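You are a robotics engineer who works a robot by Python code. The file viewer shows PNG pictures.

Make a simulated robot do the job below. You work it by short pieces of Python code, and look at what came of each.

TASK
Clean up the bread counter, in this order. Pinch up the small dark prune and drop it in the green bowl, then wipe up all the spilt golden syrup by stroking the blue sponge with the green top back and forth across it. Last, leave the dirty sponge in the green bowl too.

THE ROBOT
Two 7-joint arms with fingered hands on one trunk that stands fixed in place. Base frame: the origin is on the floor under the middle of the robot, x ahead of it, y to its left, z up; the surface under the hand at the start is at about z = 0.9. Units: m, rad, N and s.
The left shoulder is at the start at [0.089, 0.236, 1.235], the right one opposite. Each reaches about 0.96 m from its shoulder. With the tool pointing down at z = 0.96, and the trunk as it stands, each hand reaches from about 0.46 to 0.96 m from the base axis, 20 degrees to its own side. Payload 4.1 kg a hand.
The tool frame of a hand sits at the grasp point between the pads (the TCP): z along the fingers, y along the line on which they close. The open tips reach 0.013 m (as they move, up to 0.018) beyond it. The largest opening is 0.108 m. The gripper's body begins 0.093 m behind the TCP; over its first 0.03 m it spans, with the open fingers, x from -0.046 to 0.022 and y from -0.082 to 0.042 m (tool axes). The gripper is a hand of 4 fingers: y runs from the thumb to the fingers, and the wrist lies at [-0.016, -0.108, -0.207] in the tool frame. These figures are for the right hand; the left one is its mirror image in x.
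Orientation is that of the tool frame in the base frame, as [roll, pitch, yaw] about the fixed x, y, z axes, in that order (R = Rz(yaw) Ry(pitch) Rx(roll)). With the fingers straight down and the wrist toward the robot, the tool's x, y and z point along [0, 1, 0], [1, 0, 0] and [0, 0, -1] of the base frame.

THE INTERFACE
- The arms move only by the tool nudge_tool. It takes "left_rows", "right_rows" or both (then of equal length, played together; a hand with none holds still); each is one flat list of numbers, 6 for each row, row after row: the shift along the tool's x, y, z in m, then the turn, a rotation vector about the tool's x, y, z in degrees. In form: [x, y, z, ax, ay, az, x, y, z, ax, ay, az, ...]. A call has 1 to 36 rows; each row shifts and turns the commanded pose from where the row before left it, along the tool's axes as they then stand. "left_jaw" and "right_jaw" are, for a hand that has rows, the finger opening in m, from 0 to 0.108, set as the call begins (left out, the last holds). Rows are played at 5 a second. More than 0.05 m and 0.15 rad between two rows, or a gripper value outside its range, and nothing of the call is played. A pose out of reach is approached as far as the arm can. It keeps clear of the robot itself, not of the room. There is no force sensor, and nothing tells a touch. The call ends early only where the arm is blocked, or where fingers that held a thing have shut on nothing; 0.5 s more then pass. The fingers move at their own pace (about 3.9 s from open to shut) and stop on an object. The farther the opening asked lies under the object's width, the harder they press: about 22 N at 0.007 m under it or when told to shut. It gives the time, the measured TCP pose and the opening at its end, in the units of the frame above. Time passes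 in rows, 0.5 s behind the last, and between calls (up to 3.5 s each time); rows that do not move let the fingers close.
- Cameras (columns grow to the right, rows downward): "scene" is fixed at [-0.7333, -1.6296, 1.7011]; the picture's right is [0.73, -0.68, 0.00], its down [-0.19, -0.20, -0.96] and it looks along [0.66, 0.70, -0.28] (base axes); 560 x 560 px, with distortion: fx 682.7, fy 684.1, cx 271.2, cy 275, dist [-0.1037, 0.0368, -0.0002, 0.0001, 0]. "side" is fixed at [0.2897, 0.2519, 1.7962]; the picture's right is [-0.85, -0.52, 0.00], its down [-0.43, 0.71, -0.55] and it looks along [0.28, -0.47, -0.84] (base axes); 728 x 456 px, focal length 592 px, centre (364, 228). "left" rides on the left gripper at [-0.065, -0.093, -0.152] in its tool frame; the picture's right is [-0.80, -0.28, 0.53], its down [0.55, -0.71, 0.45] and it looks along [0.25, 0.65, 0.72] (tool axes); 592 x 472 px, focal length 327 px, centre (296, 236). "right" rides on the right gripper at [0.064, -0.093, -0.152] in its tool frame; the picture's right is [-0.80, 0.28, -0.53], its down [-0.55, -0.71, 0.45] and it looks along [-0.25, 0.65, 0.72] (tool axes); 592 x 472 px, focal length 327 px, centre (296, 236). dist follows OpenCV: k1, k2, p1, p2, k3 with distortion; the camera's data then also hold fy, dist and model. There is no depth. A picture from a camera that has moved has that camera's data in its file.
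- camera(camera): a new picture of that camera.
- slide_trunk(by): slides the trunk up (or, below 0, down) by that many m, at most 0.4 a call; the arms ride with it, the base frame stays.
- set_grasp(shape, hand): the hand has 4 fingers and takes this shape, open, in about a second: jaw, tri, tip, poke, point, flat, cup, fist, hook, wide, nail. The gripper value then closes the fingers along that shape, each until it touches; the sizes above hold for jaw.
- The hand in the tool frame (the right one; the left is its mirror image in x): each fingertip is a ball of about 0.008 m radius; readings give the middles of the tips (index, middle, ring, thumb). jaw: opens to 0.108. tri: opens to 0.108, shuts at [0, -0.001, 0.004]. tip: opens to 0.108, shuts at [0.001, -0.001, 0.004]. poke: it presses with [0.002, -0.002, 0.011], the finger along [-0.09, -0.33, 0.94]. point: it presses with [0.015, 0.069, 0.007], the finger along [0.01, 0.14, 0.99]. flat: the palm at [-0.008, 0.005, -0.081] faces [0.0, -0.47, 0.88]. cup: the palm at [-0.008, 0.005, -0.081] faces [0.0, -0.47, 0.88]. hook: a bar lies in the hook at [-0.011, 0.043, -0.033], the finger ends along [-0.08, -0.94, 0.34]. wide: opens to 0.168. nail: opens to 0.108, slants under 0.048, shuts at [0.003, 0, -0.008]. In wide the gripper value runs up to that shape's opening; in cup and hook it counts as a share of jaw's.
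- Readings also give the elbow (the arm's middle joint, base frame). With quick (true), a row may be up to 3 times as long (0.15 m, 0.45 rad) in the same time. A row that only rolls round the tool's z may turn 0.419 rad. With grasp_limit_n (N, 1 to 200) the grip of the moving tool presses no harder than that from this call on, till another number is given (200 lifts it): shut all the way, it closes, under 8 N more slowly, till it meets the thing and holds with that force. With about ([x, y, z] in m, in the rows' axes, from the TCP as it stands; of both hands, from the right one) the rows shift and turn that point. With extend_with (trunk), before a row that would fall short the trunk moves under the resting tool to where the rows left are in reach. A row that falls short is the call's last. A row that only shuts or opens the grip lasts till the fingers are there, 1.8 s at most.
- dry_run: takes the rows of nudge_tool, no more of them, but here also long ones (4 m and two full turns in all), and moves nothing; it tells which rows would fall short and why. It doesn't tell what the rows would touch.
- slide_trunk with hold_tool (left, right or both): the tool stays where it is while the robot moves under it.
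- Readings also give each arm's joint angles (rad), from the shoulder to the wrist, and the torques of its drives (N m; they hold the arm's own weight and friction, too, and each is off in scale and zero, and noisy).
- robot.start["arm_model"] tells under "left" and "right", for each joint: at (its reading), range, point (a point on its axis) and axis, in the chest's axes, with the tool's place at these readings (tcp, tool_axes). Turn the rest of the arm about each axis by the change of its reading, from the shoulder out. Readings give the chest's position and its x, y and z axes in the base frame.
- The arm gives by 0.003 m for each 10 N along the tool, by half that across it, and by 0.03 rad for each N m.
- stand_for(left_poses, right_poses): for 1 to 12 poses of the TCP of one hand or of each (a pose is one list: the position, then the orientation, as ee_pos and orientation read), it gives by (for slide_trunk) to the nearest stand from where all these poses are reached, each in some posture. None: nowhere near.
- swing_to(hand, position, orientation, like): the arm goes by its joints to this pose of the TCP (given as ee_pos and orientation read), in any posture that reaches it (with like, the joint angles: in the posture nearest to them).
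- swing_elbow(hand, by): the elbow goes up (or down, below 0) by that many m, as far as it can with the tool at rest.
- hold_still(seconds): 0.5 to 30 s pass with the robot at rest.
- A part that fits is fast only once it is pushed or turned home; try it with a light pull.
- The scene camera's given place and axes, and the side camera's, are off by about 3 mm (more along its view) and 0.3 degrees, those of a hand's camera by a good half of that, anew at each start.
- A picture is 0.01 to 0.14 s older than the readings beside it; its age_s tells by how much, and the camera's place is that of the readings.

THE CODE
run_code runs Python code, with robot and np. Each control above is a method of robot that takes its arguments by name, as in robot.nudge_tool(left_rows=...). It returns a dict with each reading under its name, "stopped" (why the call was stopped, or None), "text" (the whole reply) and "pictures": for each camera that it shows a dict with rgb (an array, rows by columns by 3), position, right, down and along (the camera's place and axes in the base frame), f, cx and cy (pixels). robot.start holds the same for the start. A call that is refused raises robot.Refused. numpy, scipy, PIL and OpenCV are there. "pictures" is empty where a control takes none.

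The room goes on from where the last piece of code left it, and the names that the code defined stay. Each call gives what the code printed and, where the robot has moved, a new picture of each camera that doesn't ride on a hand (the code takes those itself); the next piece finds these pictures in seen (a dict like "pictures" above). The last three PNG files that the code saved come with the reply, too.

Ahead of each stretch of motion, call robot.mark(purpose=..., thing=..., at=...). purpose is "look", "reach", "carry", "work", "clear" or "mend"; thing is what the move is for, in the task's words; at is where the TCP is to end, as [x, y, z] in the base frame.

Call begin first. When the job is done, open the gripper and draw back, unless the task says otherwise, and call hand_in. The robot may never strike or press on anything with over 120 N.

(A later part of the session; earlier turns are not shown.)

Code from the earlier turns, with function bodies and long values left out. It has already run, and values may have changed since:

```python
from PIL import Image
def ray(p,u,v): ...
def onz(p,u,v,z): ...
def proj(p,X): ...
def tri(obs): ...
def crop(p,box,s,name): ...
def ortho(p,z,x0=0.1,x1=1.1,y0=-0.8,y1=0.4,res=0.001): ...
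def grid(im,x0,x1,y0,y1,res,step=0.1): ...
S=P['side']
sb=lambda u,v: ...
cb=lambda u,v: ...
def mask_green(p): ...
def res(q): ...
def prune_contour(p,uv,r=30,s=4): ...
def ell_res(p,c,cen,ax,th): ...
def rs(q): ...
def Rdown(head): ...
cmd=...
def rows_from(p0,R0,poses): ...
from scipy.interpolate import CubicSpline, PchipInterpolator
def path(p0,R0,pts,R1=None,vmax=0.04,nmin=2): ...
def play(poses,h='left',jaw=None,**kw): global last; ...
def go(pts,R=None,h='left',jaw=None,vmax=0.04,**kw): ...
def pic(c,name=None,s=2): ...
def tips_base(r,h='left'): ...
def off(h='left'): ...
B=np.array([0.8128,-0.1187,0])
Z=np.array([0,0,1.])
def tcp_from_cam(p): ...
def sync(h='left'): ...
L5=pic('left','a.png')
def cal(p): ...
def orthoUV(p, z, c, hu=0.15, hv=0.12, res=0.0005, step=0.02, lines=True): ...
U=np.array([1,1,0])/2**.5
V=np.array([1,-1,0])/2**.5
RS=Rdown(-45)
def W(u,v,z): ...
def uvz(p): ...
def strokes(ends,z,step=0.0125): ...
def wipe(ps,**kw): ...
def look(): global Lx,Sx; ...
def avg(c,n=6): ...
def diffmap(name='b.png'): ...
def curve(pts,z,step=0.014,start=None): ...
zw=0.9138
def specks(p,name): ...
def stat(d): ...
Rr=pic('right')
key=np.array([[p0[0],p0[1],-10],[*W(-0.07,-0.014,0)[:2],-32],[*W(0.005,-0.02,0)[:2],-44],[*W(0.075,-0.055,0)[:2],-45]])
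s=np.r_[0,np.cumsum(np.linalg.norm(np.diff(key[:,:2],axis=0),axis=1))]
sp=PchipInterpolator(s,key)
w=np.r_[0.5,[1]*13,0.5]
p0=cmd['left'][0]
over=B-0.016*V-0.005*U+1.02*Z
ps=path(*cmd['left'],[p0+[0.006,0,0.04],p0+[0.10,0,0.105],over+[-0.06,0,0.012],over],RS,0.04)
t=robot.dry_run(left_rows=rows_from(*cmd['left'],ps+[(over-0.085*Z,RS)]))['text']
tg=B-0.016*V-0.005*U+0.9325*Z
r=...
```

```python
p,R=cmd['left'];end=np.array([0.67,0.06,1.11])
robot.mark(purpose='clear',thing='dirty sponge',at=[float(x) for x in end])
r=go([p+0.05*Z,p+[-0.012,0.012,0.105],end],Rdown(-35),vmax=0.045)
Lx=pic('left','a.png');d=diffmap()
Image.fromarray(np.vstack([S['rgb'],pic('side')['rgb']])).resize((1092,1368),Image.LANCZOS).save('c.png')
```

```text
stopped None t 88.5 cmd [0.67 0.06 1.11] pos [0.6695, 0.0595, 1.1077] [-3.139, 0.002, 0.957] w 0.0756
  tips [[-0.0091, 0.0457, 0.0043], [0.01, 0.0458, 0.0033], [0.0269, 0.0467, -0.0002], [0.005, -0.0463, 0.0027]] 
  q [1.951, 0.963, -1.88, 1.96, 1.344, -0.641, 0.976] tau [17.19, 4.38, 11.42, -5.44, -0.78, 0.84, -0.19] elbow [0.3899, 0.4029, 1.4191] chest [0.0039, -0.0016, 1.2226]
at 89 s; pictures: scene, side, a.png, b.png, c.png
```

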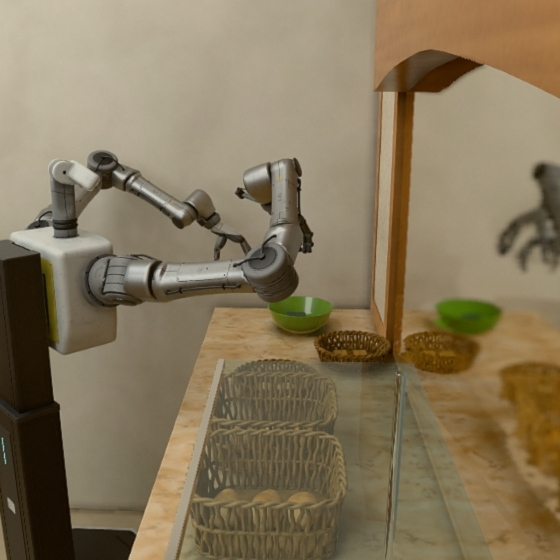

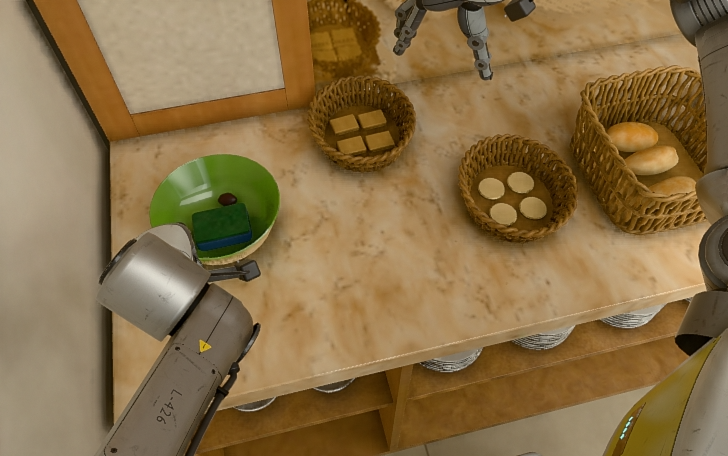

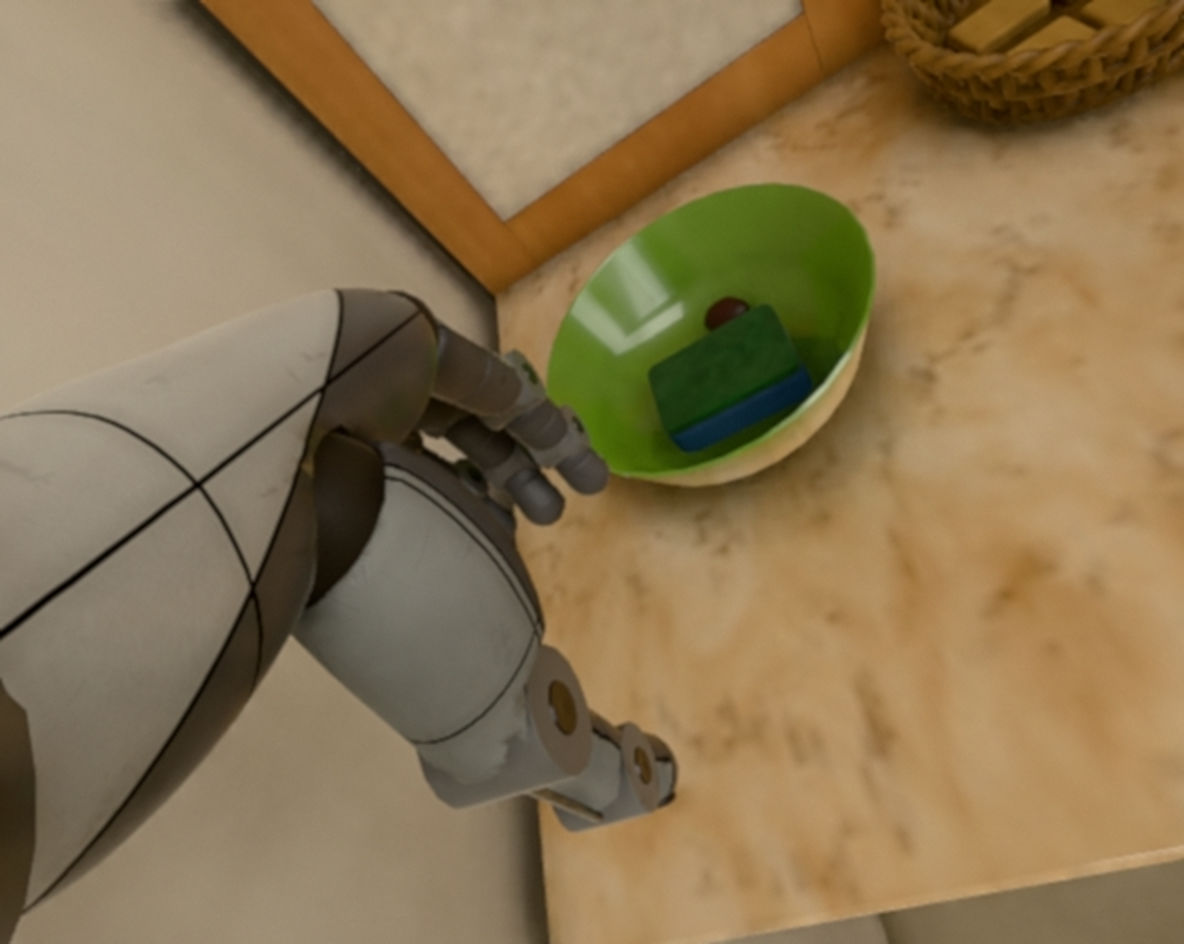

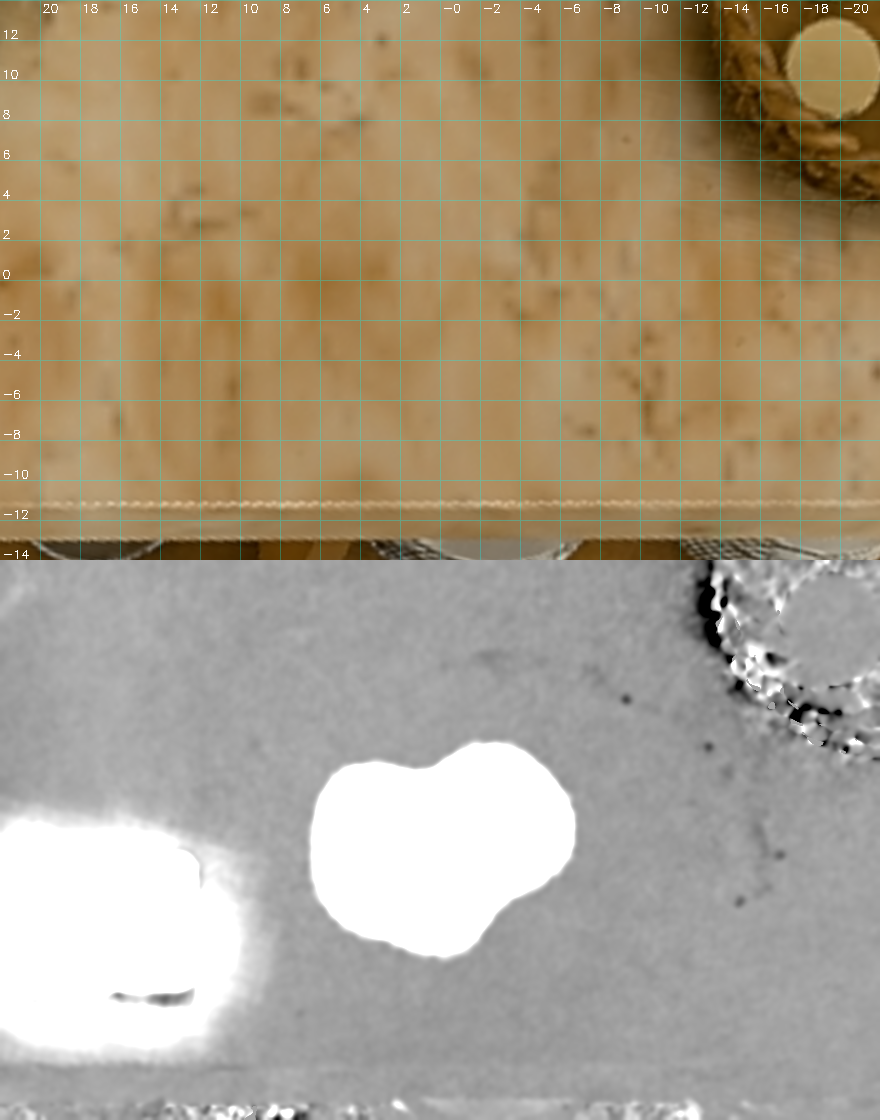

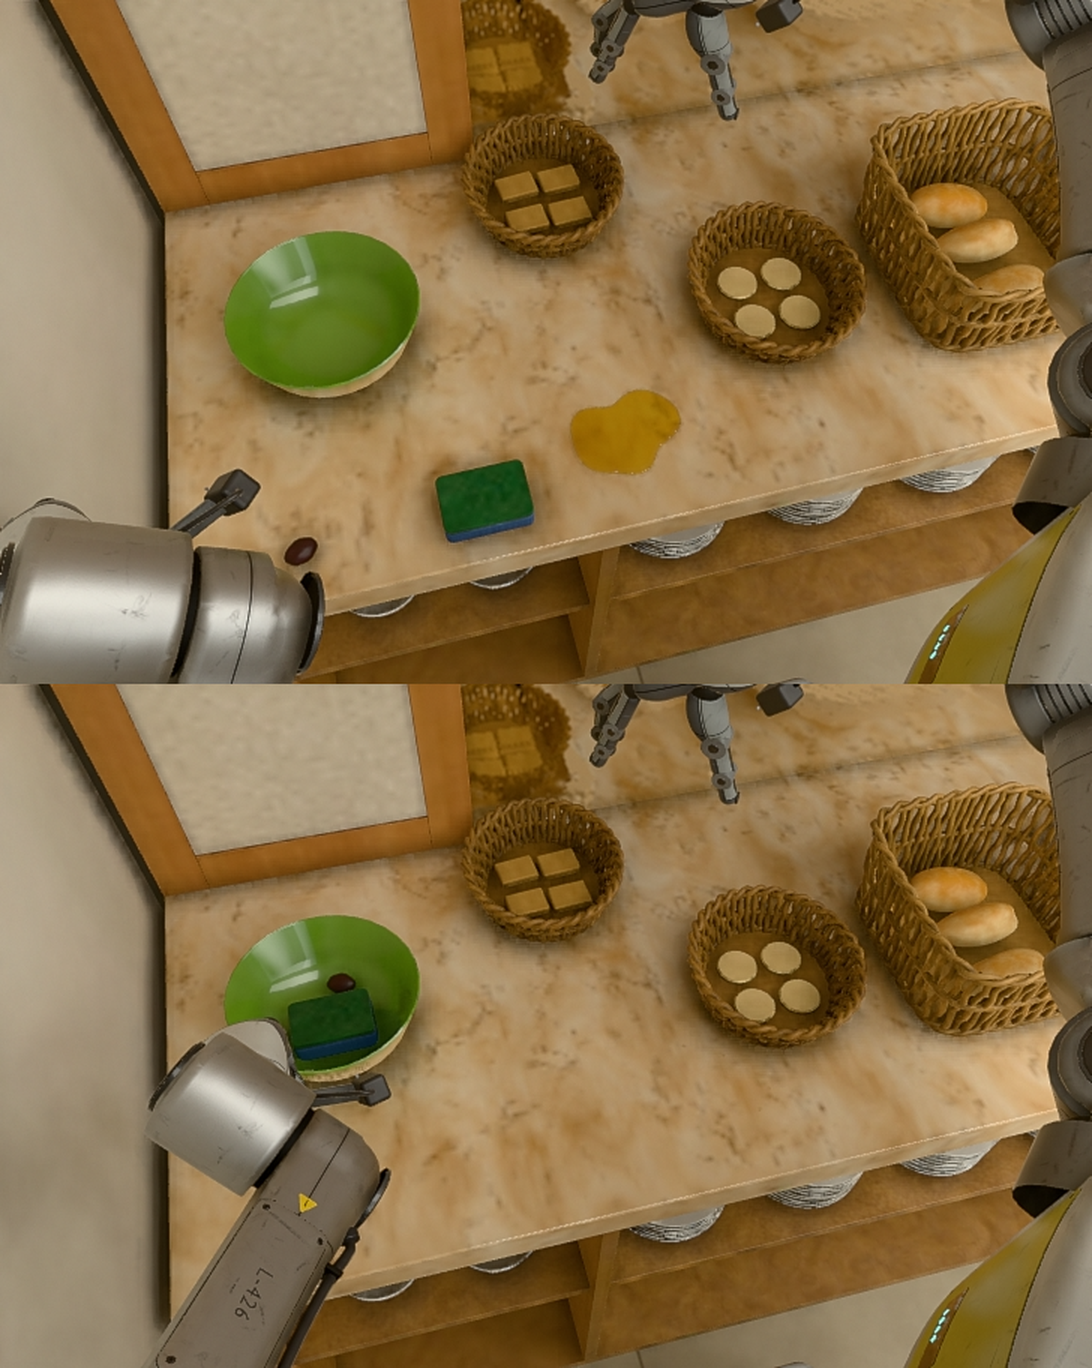

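Request:
hand_in()

```text
Handed in.
```

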